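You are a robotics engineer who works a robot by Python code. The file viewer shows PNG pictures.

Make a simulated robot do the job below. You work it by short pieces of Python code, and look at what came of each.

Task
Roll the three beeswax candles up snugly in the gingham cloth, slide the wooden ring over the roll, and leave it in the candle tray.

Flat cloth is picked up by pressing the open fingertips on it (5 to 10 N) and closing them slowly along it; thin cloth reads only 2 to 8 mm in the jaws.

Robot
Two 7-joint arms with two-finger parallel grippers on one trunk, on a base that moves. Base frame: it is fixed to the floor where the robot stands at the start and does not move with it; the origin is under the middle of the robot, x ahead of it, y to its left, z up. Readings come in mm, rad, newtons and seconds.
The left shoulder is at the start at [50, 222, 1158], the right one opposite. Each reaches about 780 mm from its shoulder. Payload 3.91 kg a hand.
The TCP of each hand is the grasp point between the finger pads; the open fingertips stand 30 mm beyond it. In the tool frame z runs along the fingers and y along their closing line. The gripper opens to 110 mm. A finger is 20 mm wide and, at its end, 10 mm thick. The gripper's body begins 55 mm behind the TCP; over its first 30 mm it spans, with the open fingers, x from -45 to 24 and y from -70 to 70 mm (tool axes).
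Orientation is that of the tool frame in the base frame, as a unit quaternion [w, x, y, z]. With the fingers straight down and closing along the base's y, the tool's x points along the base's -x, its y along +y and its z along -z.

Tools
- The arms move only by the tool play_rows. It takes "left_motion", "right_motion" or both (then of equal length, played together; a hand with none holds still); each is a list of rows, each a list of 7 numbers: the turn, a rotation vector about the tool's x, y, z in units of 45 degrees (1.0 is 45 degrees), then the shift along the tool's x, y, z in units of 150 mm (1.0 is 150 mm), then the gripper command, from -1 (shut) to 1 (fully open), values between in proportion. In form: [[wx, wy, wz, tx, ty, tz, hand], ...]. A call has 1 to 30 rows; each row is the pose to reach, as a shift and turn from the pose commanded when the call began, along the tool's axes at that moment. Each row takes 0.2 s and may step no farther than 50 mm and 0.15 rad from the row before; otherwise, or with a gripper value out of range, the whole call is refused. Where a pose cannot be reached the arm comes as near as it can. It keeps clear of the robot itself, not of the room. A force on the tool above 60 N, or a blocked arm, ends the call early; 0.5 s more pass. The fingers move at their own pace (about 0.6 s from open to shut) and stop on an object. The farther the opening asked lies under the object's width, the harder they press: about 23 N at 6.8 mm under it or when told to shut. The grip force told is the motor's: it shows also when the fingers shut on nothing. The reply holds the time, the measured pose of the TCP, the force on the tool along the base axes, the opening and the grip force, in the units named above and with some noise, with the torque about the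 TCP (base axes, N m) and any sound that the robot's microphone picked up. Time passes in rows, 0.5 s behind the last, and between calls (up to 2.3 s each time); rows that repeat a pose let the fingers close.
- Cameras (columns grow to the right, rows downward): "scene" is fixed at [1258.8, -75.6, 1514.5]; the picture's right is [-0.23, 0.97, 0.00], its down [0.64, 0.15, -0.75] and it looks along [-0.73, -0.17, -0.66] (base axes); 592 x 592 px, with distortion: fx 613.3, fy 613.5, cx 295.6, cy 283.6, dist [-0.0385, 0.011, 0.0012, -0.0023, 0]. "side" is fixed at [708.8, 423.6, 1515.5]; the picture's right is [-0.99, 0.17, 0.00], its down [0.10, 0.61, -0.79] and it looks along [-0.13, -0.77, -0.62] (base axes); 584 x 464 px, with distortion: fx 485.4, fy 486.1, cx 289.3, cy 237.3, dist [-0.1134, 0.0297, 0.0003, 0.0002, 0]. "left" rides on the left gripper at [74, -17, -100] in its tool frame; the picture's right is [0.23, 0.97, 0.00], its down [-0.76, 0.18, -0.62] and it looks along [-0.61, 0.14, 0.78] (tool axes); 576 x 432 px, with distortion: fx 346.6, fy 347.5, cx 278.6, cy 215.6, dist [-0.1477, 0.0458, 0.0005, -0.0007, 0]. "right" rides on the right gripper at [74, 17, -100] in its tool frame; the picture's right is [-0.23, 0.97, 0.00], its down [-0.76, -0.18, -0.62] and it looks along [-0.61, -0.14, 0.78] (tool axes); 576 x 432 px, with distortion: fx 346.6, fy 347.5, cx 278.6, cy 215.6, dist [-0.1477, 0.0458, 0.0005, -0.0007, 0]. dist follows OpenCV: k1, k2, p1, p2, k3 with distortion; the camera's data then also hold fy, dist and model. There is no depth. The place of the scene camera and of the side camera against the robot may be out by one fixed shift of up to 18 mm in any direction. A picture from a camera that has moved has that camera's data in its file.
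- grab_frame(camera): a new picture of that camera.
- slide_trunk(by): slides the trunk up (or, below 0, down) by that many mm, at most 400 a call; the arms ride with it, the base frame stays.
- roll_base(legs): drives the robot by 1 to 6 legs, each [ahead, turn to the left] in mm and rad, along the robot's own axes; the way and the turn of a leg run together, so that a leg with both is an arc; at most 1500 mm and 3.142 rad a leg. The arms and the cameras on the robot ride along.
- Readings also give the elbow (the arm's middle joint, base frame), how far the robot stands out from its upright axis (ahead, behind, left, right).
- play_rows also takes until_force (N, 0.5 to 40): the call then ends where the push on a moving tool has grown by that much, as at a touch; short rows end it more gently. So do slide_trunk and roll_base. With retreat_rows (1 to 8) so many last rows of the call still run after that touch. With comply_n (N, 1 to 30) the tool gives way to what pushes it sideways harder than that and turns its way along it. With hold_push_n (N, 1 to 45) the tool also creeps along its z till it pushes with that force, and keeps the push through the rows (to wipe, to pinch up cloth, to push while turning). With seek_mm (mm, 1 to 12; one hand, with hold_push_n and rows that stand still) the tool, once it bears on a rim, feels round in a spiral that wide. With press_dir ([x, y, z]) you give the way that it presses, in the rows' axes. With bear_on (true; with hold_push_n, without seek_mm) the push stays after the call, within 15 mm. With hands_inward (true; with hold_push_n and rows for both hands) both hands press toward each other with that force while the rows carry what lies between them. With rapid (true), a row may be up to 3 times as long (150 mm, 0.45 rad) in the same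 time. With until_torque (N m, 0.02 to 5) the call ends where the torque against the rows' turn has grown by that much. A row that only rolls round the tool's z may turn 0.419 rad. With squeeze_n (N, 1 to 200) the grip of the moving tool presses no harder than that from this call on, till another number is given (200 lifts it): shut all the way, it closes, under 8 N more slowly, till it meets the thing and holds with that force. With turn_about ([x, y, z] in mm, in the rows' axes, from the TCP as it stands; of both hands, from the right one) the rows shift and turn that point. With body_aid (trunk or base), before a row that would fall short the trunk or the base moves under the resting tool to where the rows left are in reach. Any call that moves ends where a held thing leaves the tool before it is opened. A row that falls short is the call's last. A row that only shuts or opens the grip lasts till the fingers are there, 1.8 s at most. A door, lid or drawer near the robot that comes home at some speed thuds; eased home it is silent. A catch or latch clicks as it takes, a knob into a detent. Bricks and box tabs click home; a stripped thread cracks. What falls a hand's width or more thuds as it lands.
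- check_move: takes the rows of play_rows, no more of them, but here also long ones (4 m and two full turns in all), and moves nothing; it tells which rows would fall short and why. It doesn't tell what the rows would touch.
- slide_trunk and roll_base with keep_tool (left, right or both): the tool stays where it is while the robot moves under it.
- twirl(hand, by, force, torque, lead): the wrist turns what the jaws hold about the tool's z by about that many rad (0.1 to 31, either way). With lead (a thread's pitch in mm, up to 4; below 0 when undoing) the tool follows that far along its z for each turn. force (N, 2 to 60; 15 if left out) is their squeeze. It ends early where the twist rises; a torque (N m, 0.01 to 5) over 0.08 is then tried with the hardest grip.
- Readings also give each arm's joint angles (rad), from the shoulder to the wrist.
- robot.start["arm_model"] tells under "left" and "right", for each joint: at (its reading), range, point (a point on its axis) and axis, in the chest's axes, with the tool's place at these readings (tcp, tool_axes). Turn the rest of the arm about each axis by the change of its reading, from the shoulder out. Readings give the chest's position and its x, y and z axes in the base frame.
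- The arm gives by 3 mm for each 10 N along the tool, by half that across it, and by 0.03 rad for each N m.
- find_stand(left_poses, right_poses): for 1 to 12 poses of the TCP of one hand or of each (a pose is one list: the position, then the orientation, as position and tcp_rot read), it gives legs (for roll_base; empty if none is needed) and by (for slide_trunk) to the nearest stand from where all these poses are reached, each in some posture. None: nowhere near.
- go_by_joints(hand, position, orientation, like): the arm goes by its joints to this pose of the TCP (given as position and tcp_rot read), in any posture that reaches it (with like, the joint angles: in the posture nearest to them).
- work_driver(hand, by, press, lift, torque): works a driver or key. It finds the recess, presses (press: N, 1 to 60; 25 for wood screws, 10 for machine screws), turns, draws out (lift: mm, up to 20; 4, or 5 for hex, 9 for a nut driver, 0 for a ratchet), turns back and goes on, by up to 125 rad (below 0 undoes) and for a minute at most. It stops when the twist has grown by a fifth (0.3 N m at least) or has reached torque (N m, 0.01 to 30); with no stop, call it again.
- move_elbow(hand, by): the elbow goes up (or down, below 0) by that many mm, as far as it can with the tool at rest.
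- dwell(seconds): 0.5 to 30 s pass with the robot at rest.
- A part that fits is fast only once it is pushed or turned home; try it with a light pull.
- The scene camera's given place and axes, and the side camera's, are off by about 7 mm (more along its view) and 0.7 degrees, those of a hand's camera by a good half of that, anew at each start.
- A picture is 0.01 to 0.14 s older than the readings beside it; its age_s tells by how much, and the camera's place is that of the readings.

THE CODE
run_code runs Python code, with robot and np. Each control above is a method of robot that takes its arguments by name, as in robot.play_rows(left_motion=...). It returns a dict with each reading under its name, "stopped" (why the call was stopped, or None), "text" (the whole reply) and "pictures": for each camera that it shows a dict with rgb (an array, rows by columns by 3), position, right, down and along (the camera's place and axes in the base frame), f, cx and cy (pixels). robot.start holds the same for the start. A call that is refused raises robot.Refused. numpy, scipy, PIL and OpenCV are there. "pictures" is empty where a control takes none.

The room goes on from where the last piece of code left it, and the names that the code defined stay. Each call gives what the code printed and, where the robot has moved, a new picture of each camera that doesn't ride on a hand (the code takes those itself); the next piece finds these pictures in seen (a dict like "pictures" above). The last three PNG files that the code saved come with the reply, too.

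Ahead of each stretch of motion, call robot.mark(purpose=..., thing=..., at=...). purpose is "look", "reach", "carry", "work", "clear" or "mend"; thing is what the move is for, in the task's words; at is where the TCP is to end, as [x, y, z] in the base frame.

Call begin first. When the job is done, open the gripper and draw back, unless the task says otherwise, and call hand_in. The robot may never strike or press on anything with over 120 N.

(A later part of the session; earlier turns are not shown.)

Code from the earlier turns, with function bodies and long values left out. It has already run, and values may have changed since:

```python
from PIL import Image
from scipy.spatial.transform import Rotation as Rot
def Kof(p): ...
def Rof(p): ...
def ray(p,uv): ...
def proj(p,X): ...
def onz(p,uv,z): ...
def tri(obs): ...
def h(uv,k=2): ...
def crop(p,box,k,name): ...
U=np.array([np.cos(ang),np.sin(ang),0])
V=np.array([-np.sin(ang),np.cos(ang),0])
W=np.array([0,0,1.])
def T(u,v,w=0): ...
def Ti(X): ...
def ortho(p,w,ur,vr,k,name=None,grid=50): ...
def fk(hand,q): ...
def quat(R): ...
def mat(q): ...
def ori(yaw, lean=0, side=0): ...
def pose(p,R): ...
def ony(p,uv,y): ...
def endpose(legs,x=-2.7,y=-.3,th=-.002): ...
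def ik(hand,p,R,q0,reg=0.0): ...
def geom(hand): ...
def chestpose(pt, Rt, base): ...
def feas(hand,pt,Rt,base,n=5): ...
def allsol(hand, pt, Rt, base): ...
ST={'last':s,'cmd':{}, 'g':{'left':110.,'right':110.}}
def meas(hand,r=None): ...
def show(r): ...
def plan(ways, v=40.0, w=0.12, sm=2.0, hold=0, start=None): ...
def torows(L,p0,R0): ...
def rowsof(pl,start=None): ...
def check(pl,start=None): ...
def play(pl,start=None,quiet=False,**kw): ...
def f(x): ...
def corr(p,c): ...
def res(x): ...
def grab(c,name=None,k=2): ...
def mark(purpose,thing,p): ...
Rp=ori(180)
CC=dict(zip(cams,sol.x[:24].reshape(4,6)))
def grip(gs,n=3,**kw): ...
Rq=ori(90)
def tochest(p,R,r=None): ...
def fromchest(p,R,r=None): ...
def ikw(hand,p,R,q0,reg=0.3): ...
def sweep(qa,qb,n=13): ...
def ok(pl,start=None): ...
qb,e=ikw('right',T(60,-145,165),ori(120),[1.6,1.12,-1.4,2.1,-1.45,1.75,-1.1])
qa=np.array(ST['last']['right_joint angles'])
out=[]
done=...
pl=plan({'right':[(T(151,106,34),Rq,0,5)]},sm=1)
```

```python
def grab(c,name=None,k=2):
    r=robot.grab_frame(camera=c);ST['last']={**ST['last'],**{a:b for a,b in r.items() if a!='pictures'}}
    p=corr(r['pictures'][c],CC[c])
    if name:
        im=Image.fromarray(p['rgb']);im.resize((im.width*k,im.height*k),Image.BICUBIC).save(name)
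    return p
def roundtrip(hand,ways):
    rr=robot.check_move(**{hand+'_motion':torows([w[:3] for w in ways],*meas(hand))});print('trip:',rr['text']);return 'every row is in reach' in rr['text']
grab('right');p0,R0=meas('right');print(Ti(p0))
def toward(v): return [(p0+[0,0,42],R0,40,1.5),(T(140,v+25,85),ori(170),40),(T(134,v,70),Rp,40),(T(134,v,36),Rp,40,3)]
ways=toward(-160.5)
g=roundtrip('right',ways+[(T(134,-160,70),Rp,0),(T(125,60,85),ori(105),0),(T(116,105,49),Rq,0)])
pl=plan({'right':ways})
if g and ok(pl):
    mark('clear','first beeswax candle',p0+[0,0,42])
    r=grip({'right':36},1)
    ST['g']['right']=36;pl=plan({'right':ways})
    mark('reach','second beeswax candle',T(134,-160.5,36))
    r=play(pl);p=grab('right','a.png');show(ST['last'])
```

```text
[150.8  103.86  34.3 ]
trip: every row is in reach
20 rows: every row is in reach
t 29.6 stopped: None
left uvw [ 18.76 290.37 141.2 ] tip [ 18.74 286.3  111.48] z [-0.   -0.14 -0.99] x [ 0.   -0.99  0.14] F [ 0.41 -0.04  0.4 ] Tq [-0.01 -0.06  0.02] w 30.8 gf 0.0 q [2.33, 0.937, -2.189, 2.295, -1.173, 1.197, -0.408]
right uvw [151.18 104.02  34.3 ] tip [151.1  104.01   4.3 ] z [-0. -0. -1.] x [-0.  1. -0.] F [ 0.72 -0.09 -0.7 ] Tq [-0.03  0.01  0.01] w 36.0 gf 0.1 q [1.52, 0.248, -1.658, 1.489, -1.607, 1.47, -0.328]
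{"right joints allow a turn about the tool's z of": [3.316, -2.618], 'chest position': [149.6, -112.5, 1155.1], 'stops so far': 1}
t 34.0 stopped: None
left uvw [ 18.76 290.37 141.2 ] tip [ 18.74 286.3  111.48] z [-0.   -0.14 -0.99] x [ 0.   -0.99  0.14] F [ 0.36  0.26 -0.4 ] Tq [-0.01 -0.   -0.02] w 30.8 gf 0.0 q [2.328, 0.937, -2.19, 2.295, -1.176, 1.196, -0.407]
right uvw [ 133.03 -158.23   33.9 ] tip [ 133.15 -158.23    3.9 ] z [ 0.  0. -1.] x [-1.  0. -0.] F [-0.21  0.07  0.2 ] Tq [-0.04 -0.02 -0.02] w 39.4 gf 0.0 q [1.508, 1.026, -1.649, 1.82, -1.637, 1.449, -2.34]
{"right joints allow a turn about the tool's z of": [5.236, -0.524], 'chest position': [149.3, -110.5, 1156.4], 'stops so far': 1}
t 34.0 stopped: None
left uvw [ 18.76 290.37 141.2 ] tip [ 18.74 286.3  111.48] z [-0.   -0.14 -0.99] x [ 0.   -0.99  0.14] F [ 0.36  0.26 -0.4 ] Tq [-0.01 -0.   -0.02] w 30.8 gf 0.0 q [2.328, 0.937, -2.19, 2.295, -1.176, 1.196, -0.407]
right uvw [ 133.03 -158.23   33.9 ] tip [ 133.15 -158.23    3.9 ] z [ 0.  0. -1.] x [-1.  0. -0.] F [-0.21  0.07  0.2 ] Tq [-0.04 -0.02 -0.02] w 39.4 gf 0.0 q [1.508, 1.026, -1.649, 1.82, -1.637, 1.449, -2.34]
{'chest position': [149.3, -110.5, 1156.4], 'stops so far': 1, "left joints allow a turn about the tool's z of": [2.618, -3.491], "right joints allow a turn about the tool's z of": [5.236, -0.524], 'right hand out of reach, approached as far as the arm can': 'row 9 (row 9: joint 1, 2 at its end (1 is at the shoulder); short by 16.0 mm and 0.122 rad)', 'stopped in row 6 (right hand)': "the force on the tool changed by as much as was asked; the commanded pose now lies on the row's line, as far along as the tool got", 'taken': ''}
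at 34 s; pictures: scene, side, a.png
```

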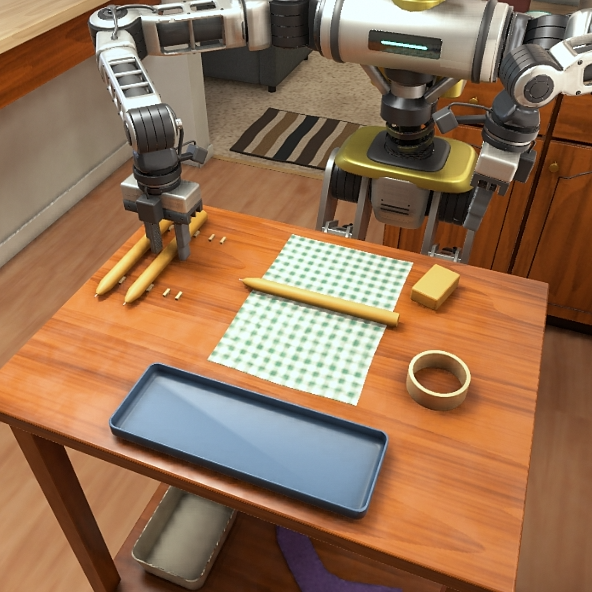

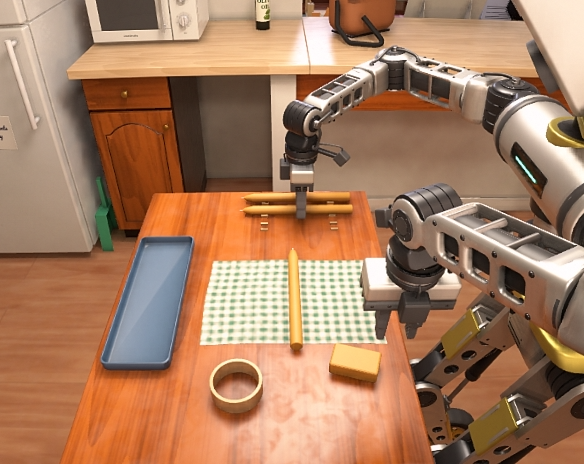

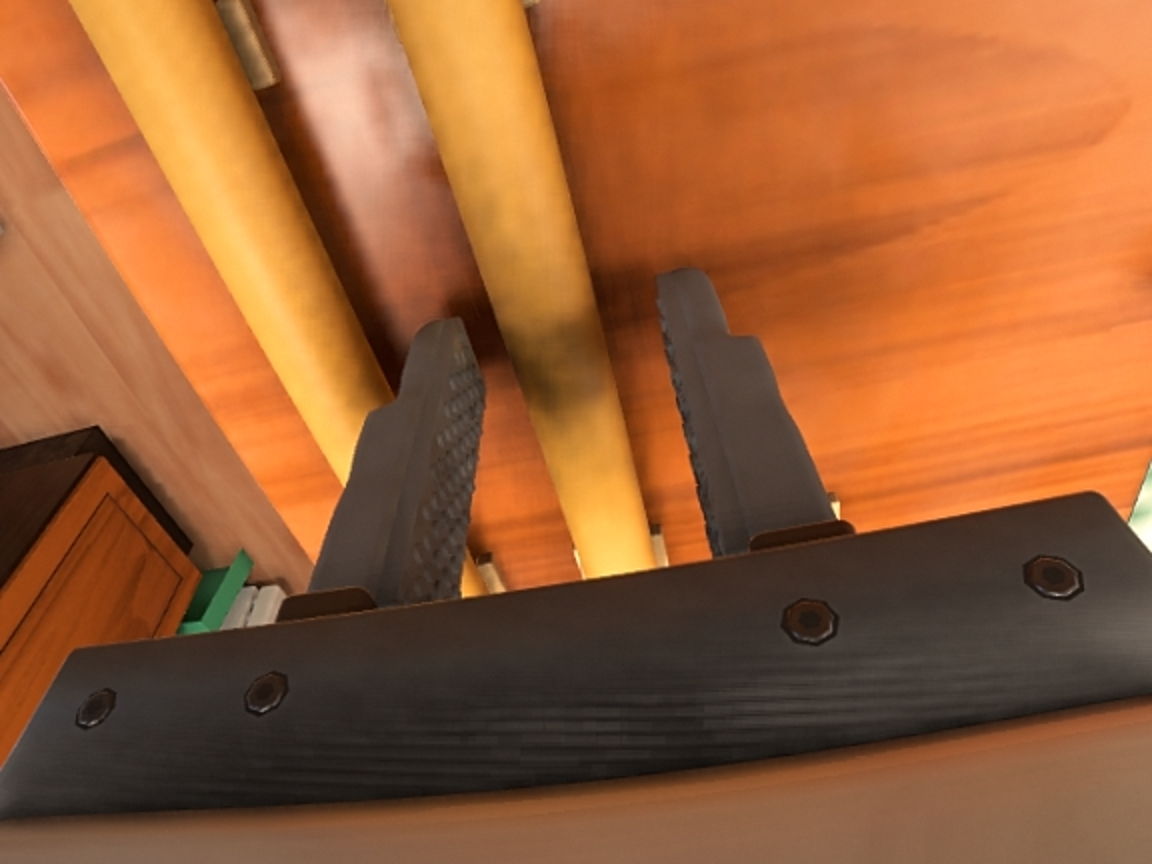

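```python
def both(w,ur,vr,k,name='b.png',grid=50):
    a=ortho(grab('scene'),w,ur,vr,k,None,grid);b=ortho(grab('side'),w,ur,vr,k,None,grid)
    Image.fromarray(np.hstack([a,b])).save(name)
both(12,(80,200),(-40,250),2.2,'b.png',20)
p0,R0=meas('right')
pl=plan({'right':[(p0-2.3*V+1.2*W,R0,24,1),(p0-2.3*V+1.2*W,R0,0,1.5)]},sm=.5,hold=1);r=play(pl,squeeze_n=15)
ways=[(T(134,-160,72),Rp,0,1.5),(T(118,60,88),ori(105),0),(T(116,105,72),Rq,0),(T(116,105,48),Rq,0,2)]
pl=plan({'right':ways})
if 15<r['right_width']<24 and ok(pl):
    mark('carry','second beeswax candle',T(116,105,34))
    r=play(pl);p=grab('right','a.png')
```

```text
t 35.5 stopped: None
left uvw [ 18.76 290.37 141.2 ] tip [ 18.74 286.3  111.48] z [-0.   -0.14 -0.99] x [ 0.   -0.99  0.14] F [-0.65 -0.4  -0.3 ] Tq [ 0.02 -0.01 -0.01] w 30.8 gf 0.0 q [2.328, 0.937, -2.19, 2.295, -1.176, 1.196, -0.407]
right uvw [ 134.12 -162.01   37.4 ] tip [ 134.24 -162.      7.4 ] z [ 0.  0. -1.] x [-1.  0. -0.] F [-0.92  0.06  0.1 ] Tq [0.01 0.01 0.02] w 19.7 gf 13.6 q [1.511, 1.033, -1.646, 1.822, -1.635, 1.452, -2.347]
{"right joints allow a turn about the tool's z of": [5.236, -0.524], 'chest position': [149.3, -110.5, 1156.4], 'stops so far': 1}
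19 rows: every row is in reach
t 39.6 stopped: None
left uvw [ 18.86 290.39 141.1 ] tip [ 18.84 286.31 111.38] z [-0.   -0.14 -0.99] x [ 0.   -0.99  0.14] F [ 0.05 -0.3   0.7 ] Tq [0.   0.   0.02] w 30.8 gf 0.0 q [2.325, 0.939, -2.189, 2.295, -1.178, 1.196, -0.407]
right uvw [113.91 104.93  47.  ] tip [113.68 105.13  17.  ] z [-0.01  0.01 -1.  ] x [-0.    1.    0.01] F [-0.94  0.16 -1.3 ] Tq [ 0.01 -0.02 -0.01] w 19.7 gf 13.6 q [1.536, 0.293, -1.642, 1.66, -1.604, 1.485, -0.206]
{"right joints allow a turn about the tool's z of": [3.142, -2.793], 'chest position': [150.1, -110.6, 1157.4], 'stops so far': 1}
at 40 s; pictures: scene, side, b.png, a.png
```

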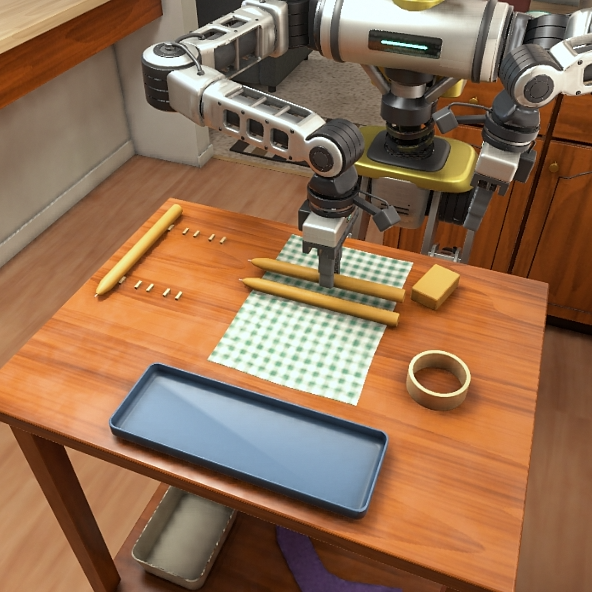

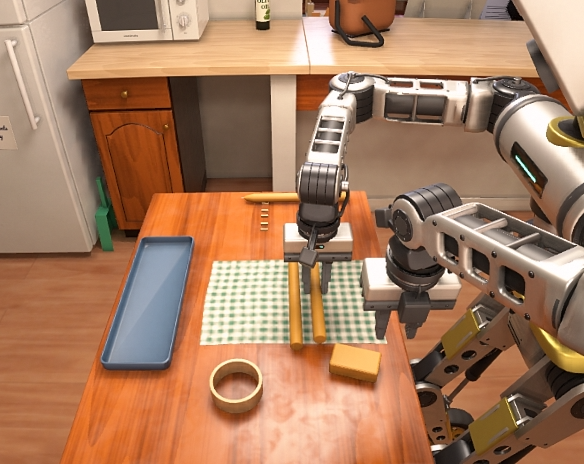

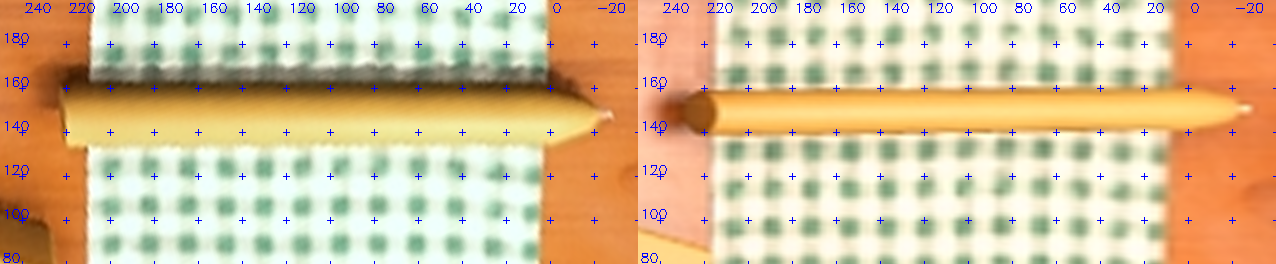

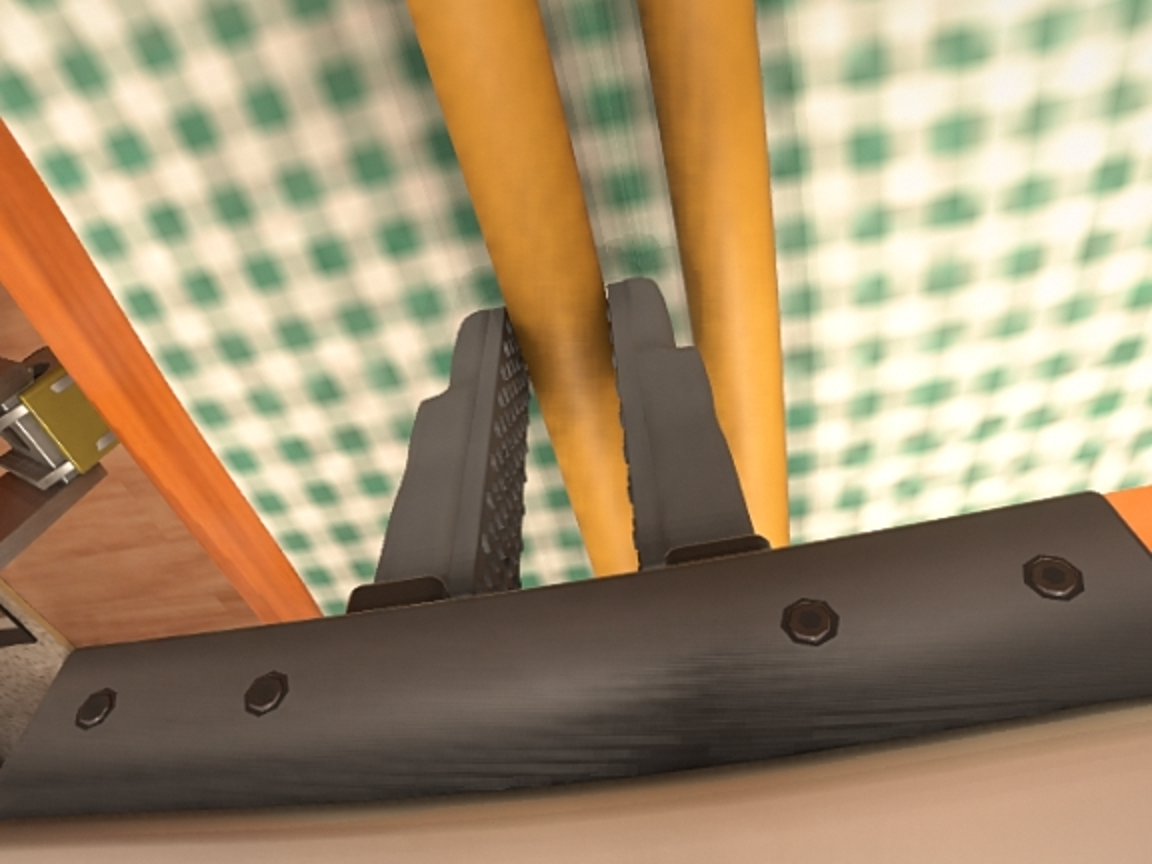

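```python
ST['C']={hd:meas(hd) for hd in('left','right')}
ST['C']['right']=(ST['C']['right'][0]+1.0*U+.5*W,Rq)
def cur(hd): return ST['C'][hd]
_plan=plan
def plan(ways,**kw):
    kw.setdefault('start',{hd:cur(hd) for hd in ways});return _plan(ways,**kw)
def rowsof(pl,start=None): return {hd+'_motion':torows(L,*cur(hd)) for hd,L in pl.items()}
def blend(hd,p,R,a):
    pm,Rm=meas(hd);return p+a*(pm-p),Rot.from_rotvec(a*Rot.from_matrix(Rm@R.T).as_rotvec()).as_matrix()@R
def play(pl,quiet=False,a=.3,**kw):
    r=robot.play_rows(**rowsof(pl),**kw);ST['last']=r
    short=any('out of reach' in k for k in r)
    for hd,L in pl.items():
        ST['g'][hd]=L[-1][2]
        ST['C'][hd]=meas(hd) if (r['stopped'] or short or 'hold_push_n' in kw) else blend(hd,*L[-1][:2],a)
    if not quiet: show(r)
    return r
def roundtrip(hand,ways):
    rr=robot.check_move(**{hand+'_motion':torows([w[:3] for w in ways],*cur(hand))});print('trip:',rr['text']);return 'every row is in reach' in rr['text']
r=play(plan({'right':[(T(115.5,105,33),Rq,0,5)]},sm=1),until_force=2.5)
r=grip({'right':25},1)
p=grab('right','a.png')
```

```text
t 41.6 stopped: stopped in row 6 (right hand): the force on the tool changed by as much as was asked; the commanded pose now lies on the row's line, as far along as the tool got
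left uvw [ 18.65 290.46 141.1 ] tip [ 18.63 286.38 111.38] z [-0.   -0.14 -0.99] x [ 0.   -0.99  0.14] F [ 0.11 -0.08 -0.4 ] Tq [ 0.   -0.01  0.  ] w 30.8 gf 0.0 q [2.325, 0.937, -2.189, 2.295, -1.18, 1.196, -0.407]
right uvw [115.62 104.99  37.2 ] tip [115.44 105.15   7.2 ] z [-0.01  0.01 -1.  ] x [-0.    1.    0.01] F [-0.01  0.71  2.4 ] Tq [-0.11  0.01 -0.01] w 19.7 gf 12.7 q [1.517, 0.288, -1.658, 1.648, -1.623, 1.47, -0.209]
{"right joints allow a turn about the tool's z of": [3.142, -2.793], 'chest position': [149.9, -110.5, 1157.4], 'stops so far': 1, 'stopped in row 6 (right hand)': "the force on the tool changed by as much as was asked; the commanded pose now lies on the row's line, as far along as the tool got"}
t 42.3 stopped: None
left uvw [ 18.76 290.37 141.2 ] tip [ 18.74 286.3  111.48] z [-0.   -0.14 -0.99] x [ 0.   -0.99  0.14] F [0.14 0.43 0.7 ] Tq [ 0.04  0.01 -0.01] w 30.8 gf 0.1 q [2.325, 0.939, -2.189, 2.295, -1.178, 1.196, -0.407]
right uvw [115.34 105.46  35.2 ] tip [115.16 105.61   5.2 ] z [-0.01  0.01 -1.  ] x [-0.    1.    0.01] F [ 0.57 -0.42 -0.8 ] Tq [-0.02 -0.05  0.  ] w 27.0 gf 0.0 q [1.517, 0.288, -1.658, 1.648, -1.625, 1.471, -0.209]
{"right joints allow a turn about the tool's z of": [3.142, -2.793], 'chest position': [150.0, -110.6, 1157.4], 'stops so far': 1}
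at 42 s; pictures: scene, side, a.png
```

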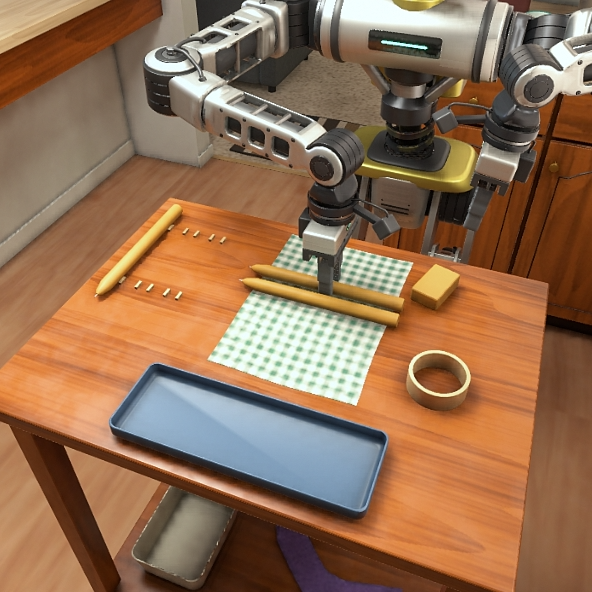

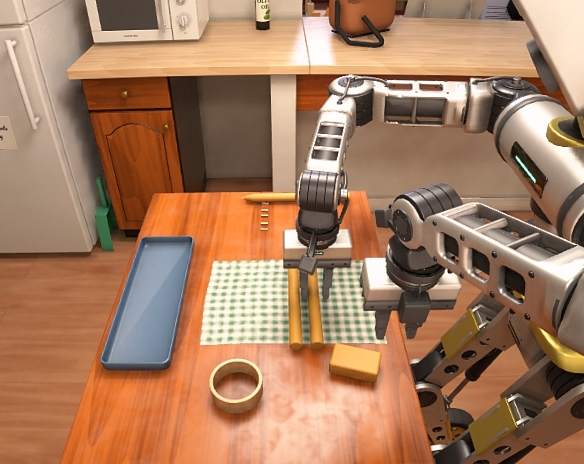

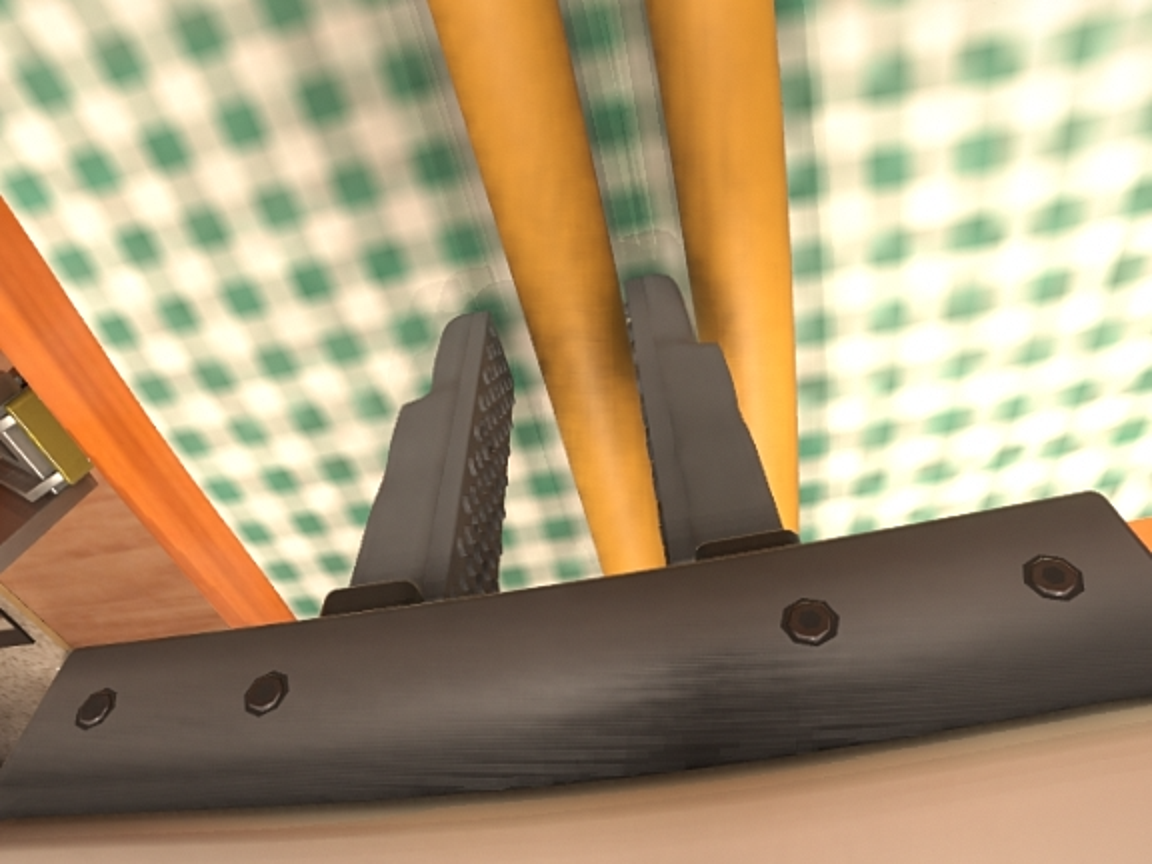

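```python
ST['C']['right']=(meas('right')[0],Rq)
mark('work','two beeswax candles, pushed together',T(135,105,37))
r=play(plan({'right':[(T(115.5,105,59),Rq,27,2),(T(135,105,63),Rq,76,2.5)]},sm=1))
p=grab('right','a.png')
im=ortho(p,12,(90,180),(0,160),5,'b.png',10)
```

```text
t 43.9 stopped: None
left uvw [ 18.76 290.37 141.2 ] tip [ 18.74 286.3  111.48] z [-0.   -0.14 -0.99] x [ 0.   -0.99  0.14] F [-0.19  0.58  0.  ] Tq [ 0.04  0.03 -0.04] w 30.8 gf 0.0 q [2.325, 0.937, -2.189, 2.295, -1.178, 1.196, -0.407]
right uvw [135.45 103.71  63.1 ] tip [135.18 103.86  33.1 ] z [-0.01  0.01 -1.  ] x [0. 1. 0.] F [-0.34  0.25 -0.4 ] Tq [-0.01 -0.    0.  ] w 75.6 gf 0.0 q [1.559, 0.276, -1.62, 1.573, -1.576, 1.517, -0.271]
{"right joints allow a turn about the tool's z of": [3.142, -2.618], 'chest position': [150.0, -110.6, 1157.4], 'stops so far': 1}
at 44 s; pictures: scene, side, a.png, b.png
```

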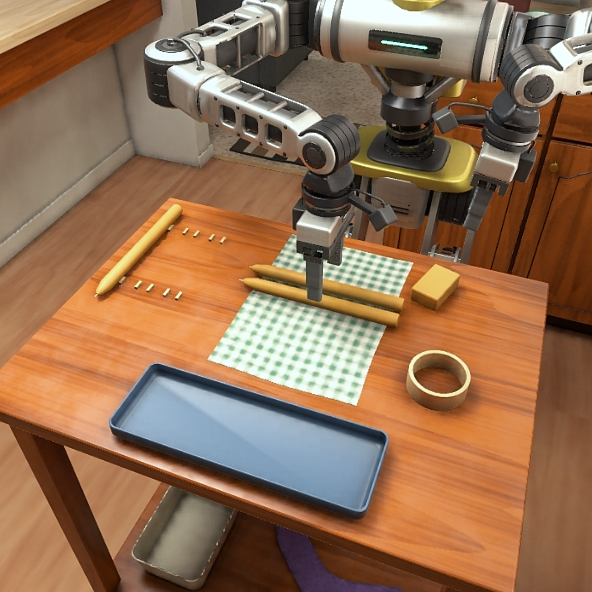

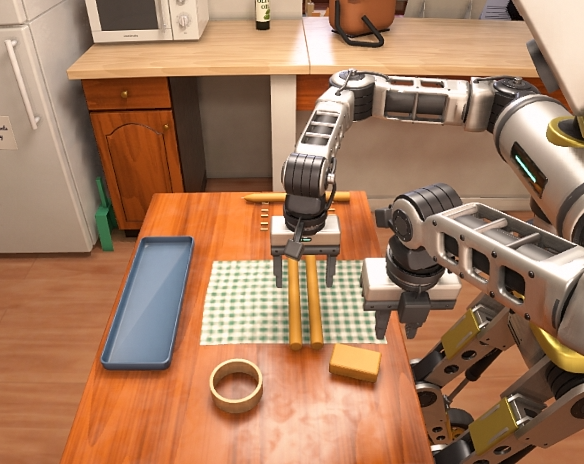

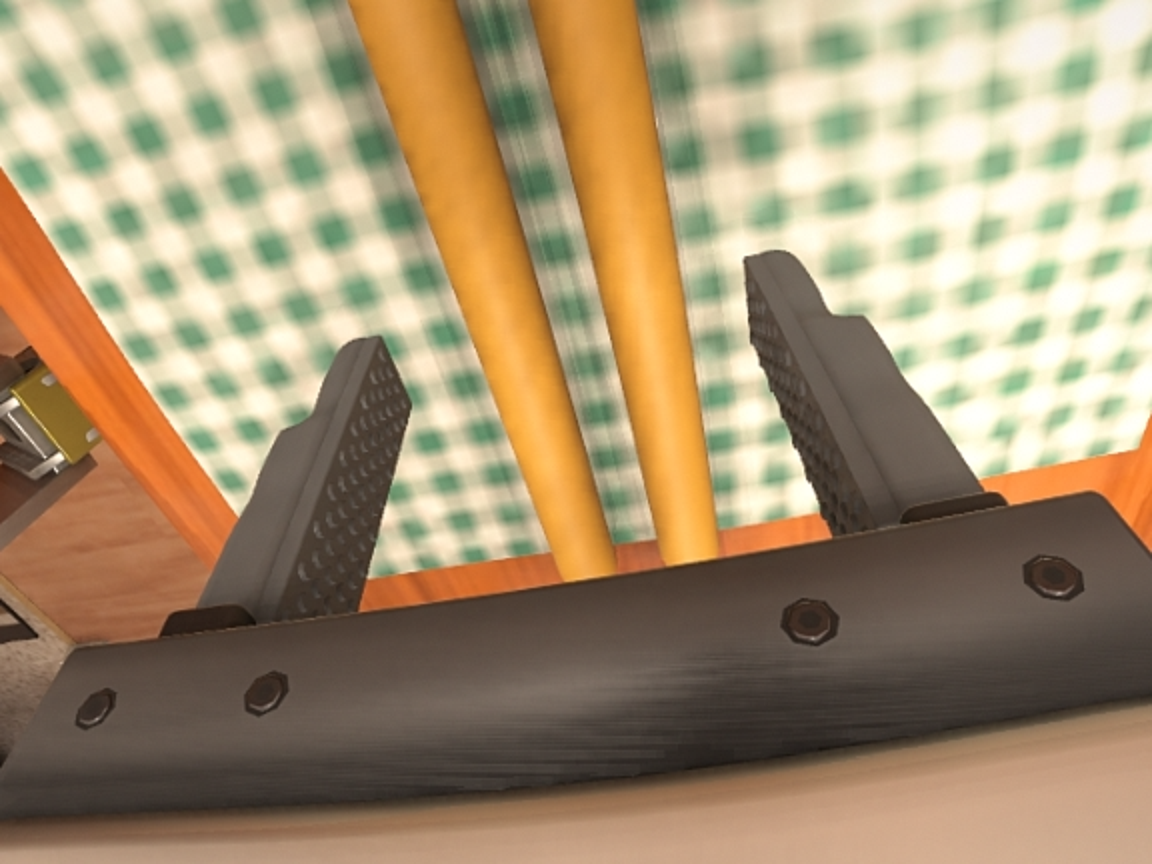

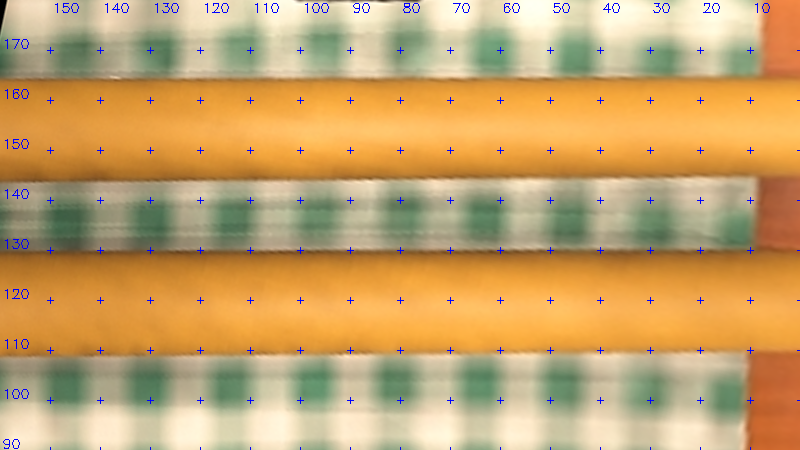

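```python
r=play(plan({'right':[(T(135,105,37.5),Rq,70,3),(T(133.5,105,37.5),Rq,56,2),(T(129.5,105,37.5),Rq,38,5)]},sm=1,hold=2),squeeze_n=6)
p=grab('right','a.png')
```

```text
t 48.0 stopped: None
left uvw [ 18.56 290.34 141.1 ] tip [ 18.54 286.27 111.38] z [-0.   -0.14 -0.99] x [ 0.   -0.99  0.14] F [ 0.02  0.51 -0.2 ] Tq [-0.02 -0.01 -0.02] w 30.8 gf 0.1 q [2.325, 0.939, -2.189, 2.295, -1.18, 1.196, -0.407]
right uvw [130.79 105.01  38.8 ] tip [130.75 104.97   8.8 ] z [-0. -0. -1.] x [ 0.01  1.   -0.  ] F [0.28 0.14 2.5 ] Tq [ 0.01 -0.03 -0.01] w 39.8 gf 4.9 q [1.52, 0.271, -1.651, 1.585, -1.621, 1.48, -0.25]
{"right joints allow a turn about the tool's z of": [3.316, -2.618], 'chest position': [149.9, -110.6, 1157.4], 'stops so far': 1}
at 48 s; pictures: scene, side, a.png
```

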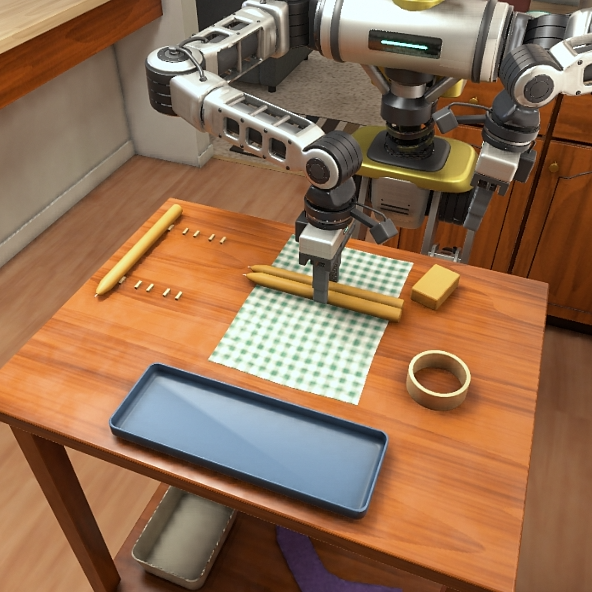

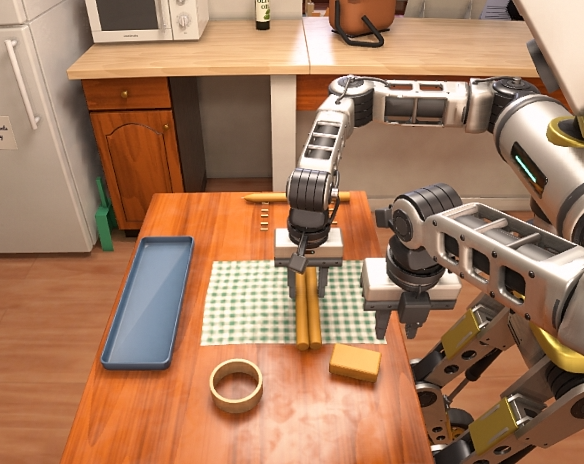

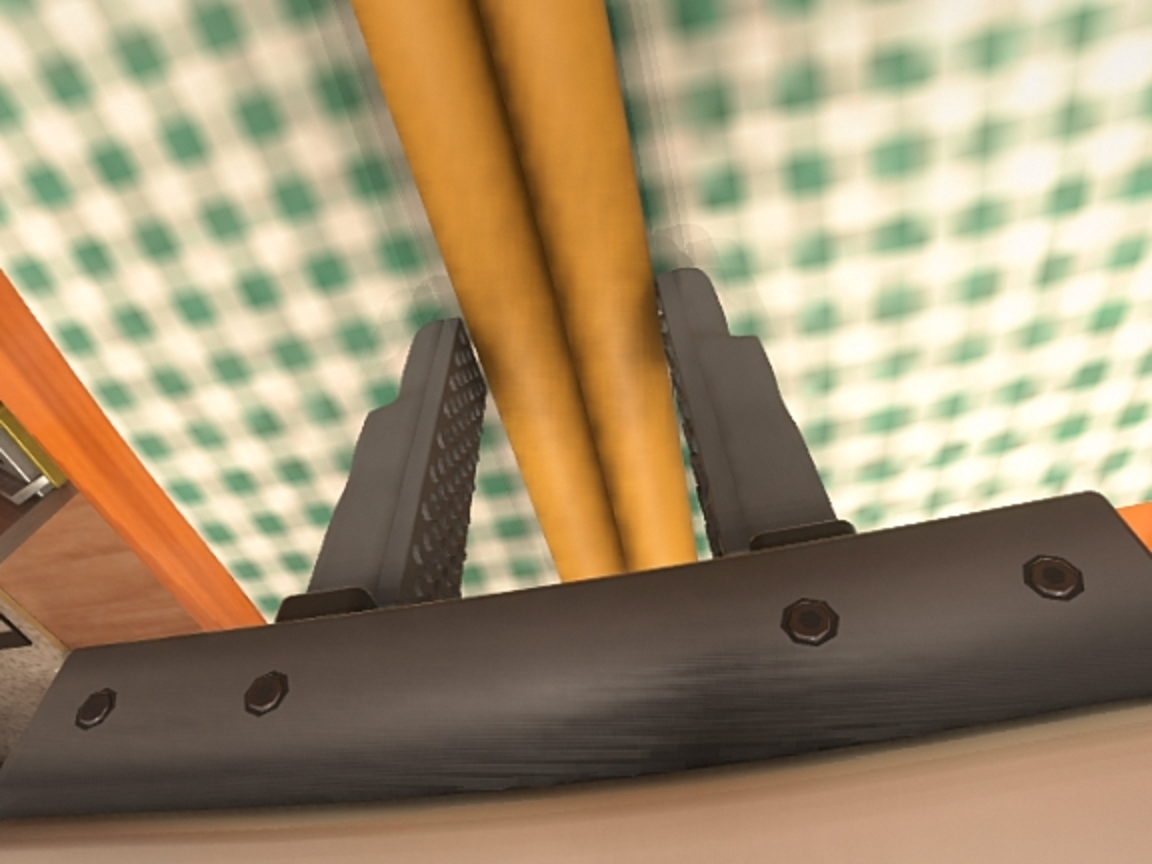

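```python
p0,R0=cur('right')
ways=[(p0,R0,50,2),(p0+[0,0,36],R0,50,2),(T(136,-185,85),ori(172),40),(T(134,-211.5,70),Rp,40),(T(134,-211.5,39),Rp,40,3)]
g=roundtrip('right',ways+[(T(134,-211,70),Rp,0),(T(128,60,100),ori(105),0),(T(130,105,60),Rq,0)])
pl=plan({'right':ways})
if g and ok(pl):
    mark('reach','third beeswax candle',T(134,-211.5,39))
    r=play(pl);p=grab('right','a.png')
    both(12,(80,200),(-40,250),2.2,'b.png',20)
```

```text
trip: every row is in reach
23 rows: every row is in reach
t 53.4 stopped: None
left uvw [ 18.76 290.37 141.2 ] tip [ 18.74 286.3  111.48] z [-0.   -0.14 -0.99] x [ 0.   -0.99  0.14] F [ 0.19  0.74 -0.7 ] Tq [-0.02 -0.   -0.01] w 30.8 gf 0.0 q [2.33, 0.939, -2.185, 2.293, -1.171, 1.201, -0.408]
right uvw [ 133.9  -211.63   37.6 ] tip [ 133.83 -211.45    7.6 ] z [-0.    0.01 -1.  ] x [-1. -0.  0.] F [ 0.77 -0.39 -0.7 ] Tq [ 0.01 -0.01 -0.01] w 40.6 gf 0.1 q [1.515, 1.129, -1.641, 1.765, -1.611, 1.456, -2.505]
{"right joints allow a turn about the tool's z of": [5.411, -0.349], 'chest position': [149.9, -111.4, 1154.4], 'stops so far': 1}
at 53 s; pictures: scene, side, a.png, b.png
```

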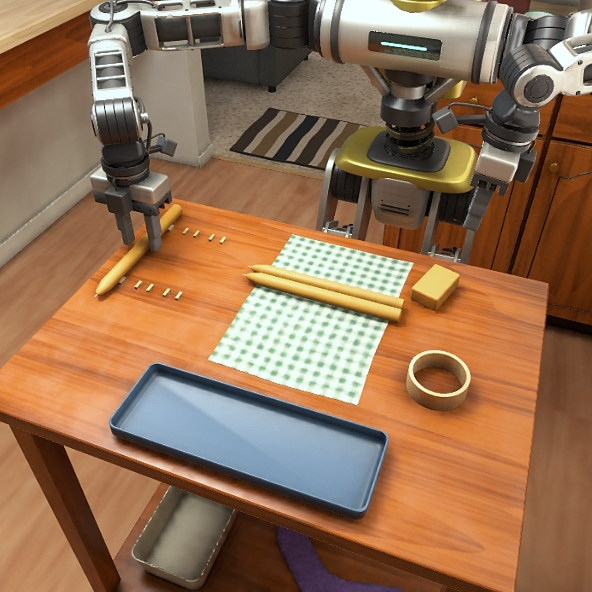

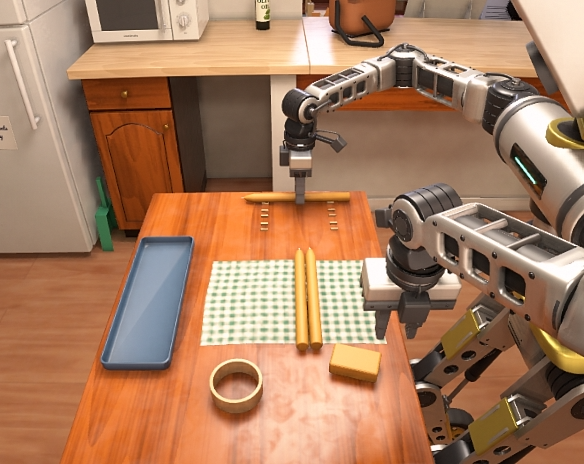

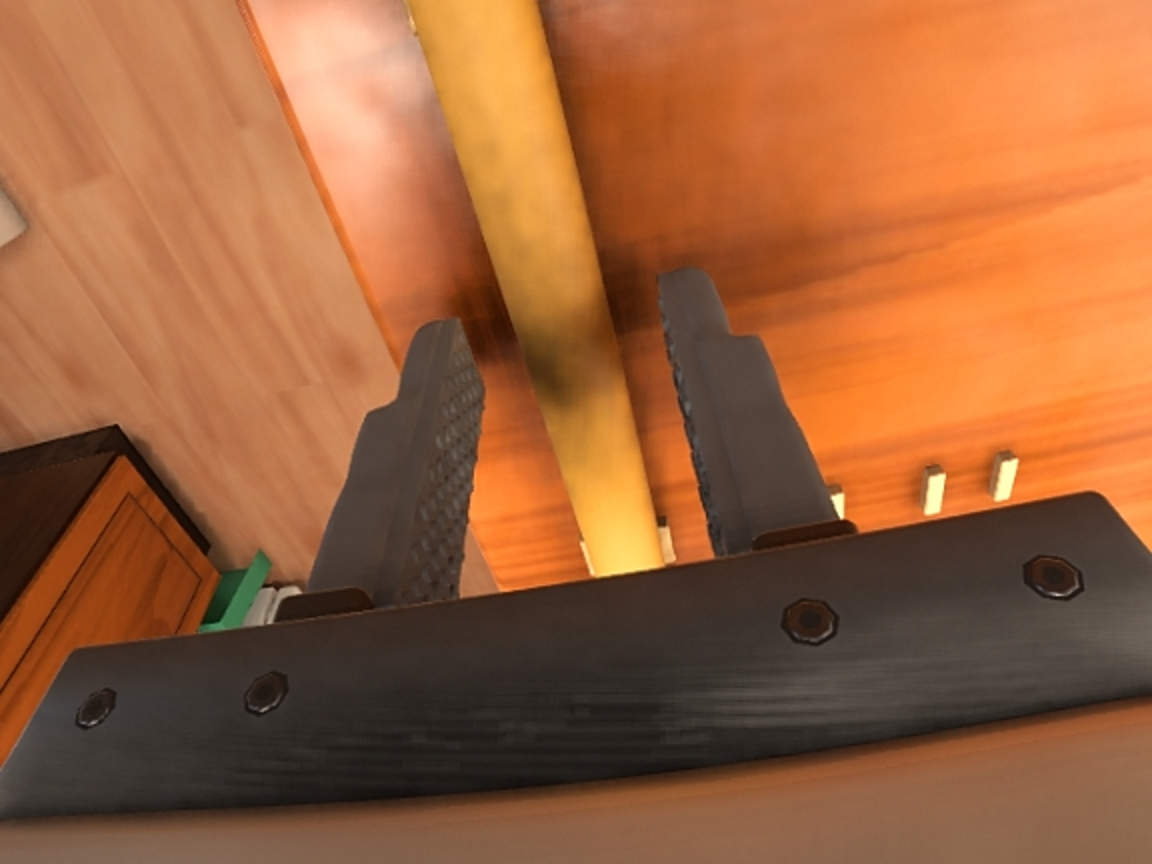

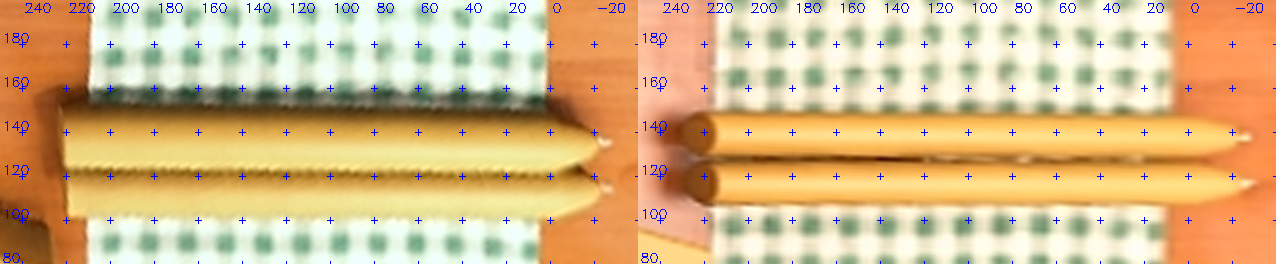

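```python
p0,R0=cur('right')
pl=plan({'right':[(p0+.7*W,R0,24,1),(p0+.7*W,R0,0,1.5)]},sm=.5,hold=1);r=play(pl,squeeze_n=15)
ways=[(T(134,-211,76),Rp,0,1.5),(T(129,55,98),ori(105),0),(T(129.3,105,85),Rq,0),(T(129.3,105,63),Rq,0,2)]
pl=plan({'right':ways})
if 15<r['right_width']<24 and ok(pl):
    mark('carry','third beeswax candle',T(129.3,105,54))
    r=play(pl);p=grab('right','a.png')
    crop(grab('side'),(270,230,350,360),7,'b.png')
```

```text
t 55.2 stopped: None
left uvw [ 18.76 290.37 141.2 ] tip [ 18.74 286.3  111.48] z [-0.   -0.14 -0.99] x [ 0.   -0.99  0.14] F [ 0.65 -0.3   0.  ] Tq [ 0.   -0.02  0.  ] w 30.8 gf 0.1 q [2.33, 0.939, -2.185, 2.293, -1.171, 1.201, -0.408]
right uvw [ 134.31 -212.98   39.5 ] tip [ 134.24 -212.81    9.5 ] z [-0.    0.01 -1.  ] x [-1. -0.  0.] F [ 0.33  0.46 -0.8 ] Tq [ 0.   -0.02  0.02] w 19.1 gf 13.9 q [1.517, 1.131, -1.639, 1.765, -1.611, 1.459, -2.505]
{"right joints allow a turn about the tool's z of": [5.411, -0.349], 'chest position': [149.9, -111.4, 1154.4], 'stops so far': 1}
19 rows: every row is in reach
t 59.5 stopped: None
left uvw [ 18.76 290.37 141.2 ] tip [ 18.74 286.3  111.48] z [-0.   -0.14 -0.99] x [ 0.   -0.99  0.14] F [-0.01 -0.61  0.6 ] Tq [0.01 0.02 0.01] w 30.8 gf 0.1 q [2.332, 0.935, -2.197, 2.297, -1.178, 1.189, -0.408]
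right uvw [127.74 105.76  61.9 ] tip [127.87 105.81  31.9 ] z [ 0.  0. -1.] x [-0.  1.  0.] F [ 0.1   0.02 -0.6 ] Tq [ 0.02 -0.03 -0.01] w 19.1 gf 13.4 q [1.555, 0.281, -1.623, 1.609, -1.592, 1.513, -0.243]
{"right joints allow a turn about the tool's z of": [3.142, -2.618], 'chest position': [148.6, -110.6, 1157.0], 'stops so far': 1}
at 59 s; pictures: scene, side, a.png, b.png
```

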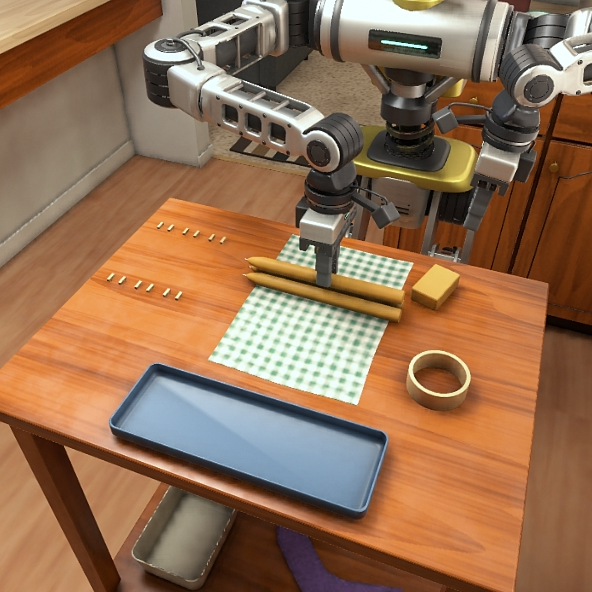

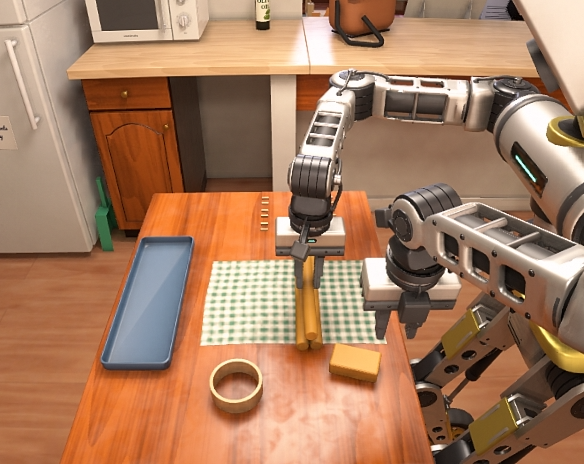

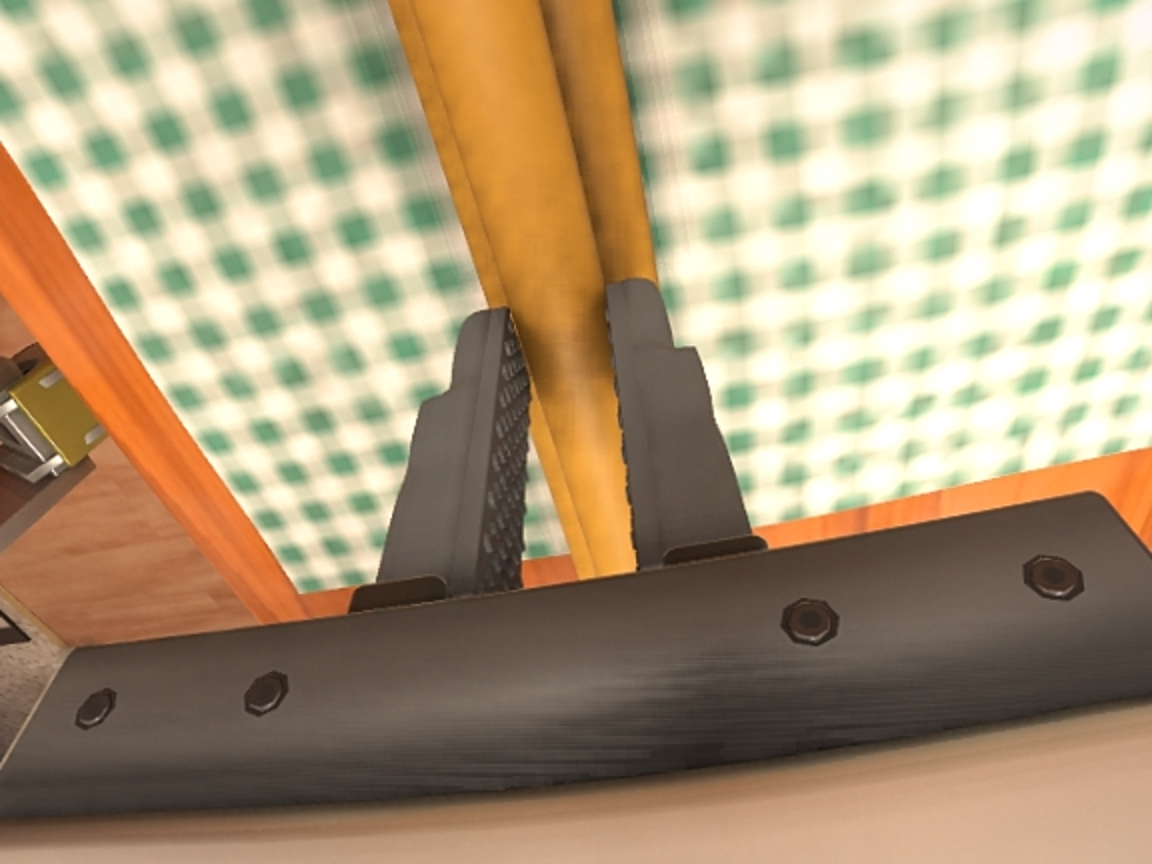

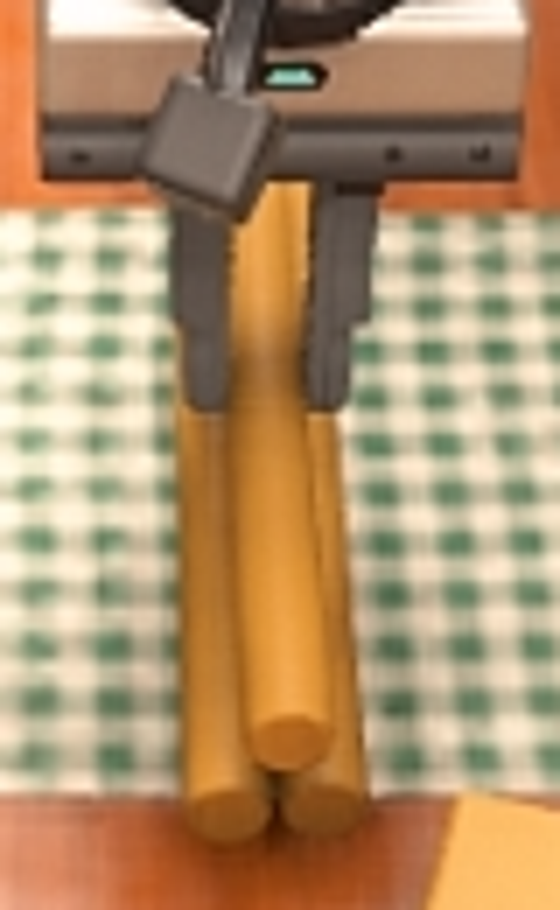

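```python
r=play(plan({'right':[(T(130.3,105,60),Rq,0,1.5),(T(130.3,105,52.5),Rq,0,5)]},sm=1),until_force=2)
crop(grab('side'),(270,230,350,360),7,'b.png')
```

```text
t 61.4 stopped: stopped in row 7 (right hand): the force on the tool changed by as much as was asked; the commanded pose now lies on the row's line, as far along as the tool got
left uvw [ 18.66 290.36 141.1 ] tip [ 18.64 286.28 111.38] z [-0.   -0.14 -0.99] x [ 0.   -0.99  0.14] F [-0.2  -0.64  0.2 ] Tq [ 0.01 -0.02  0.03] w 30.8 gf 0.1 q [2.332, 0.935, -2.197, 2.297, -1.178, 1.189, -0.408]
right uvw [129.62 104.73  55.6 ] tip [129.75 104.78  25.6 ] z [ 0.  0. -1.] x [-0.  1.  0.] F [-1.25  0.21  1.1 ] Tq [ 0.02 -0.03 -0.02] w 19.1 gf 13.8 q [1.545, 0.276, -1.628, 1.599, -1.6, 1.504, -0.248]
{"right joints allow a turn about the tool's z of": [3.316, -2.618], 'chest position': [148.5, -110.6, 1157.0], 'stops so far': 1, 'stopped in row 7 (right hand)': "the force on the tool changed by as much as was asked; the commanded pose now lies on the row's line, as far along as the tool got"}
at 61 s; pictures: scene, side, b.png
```

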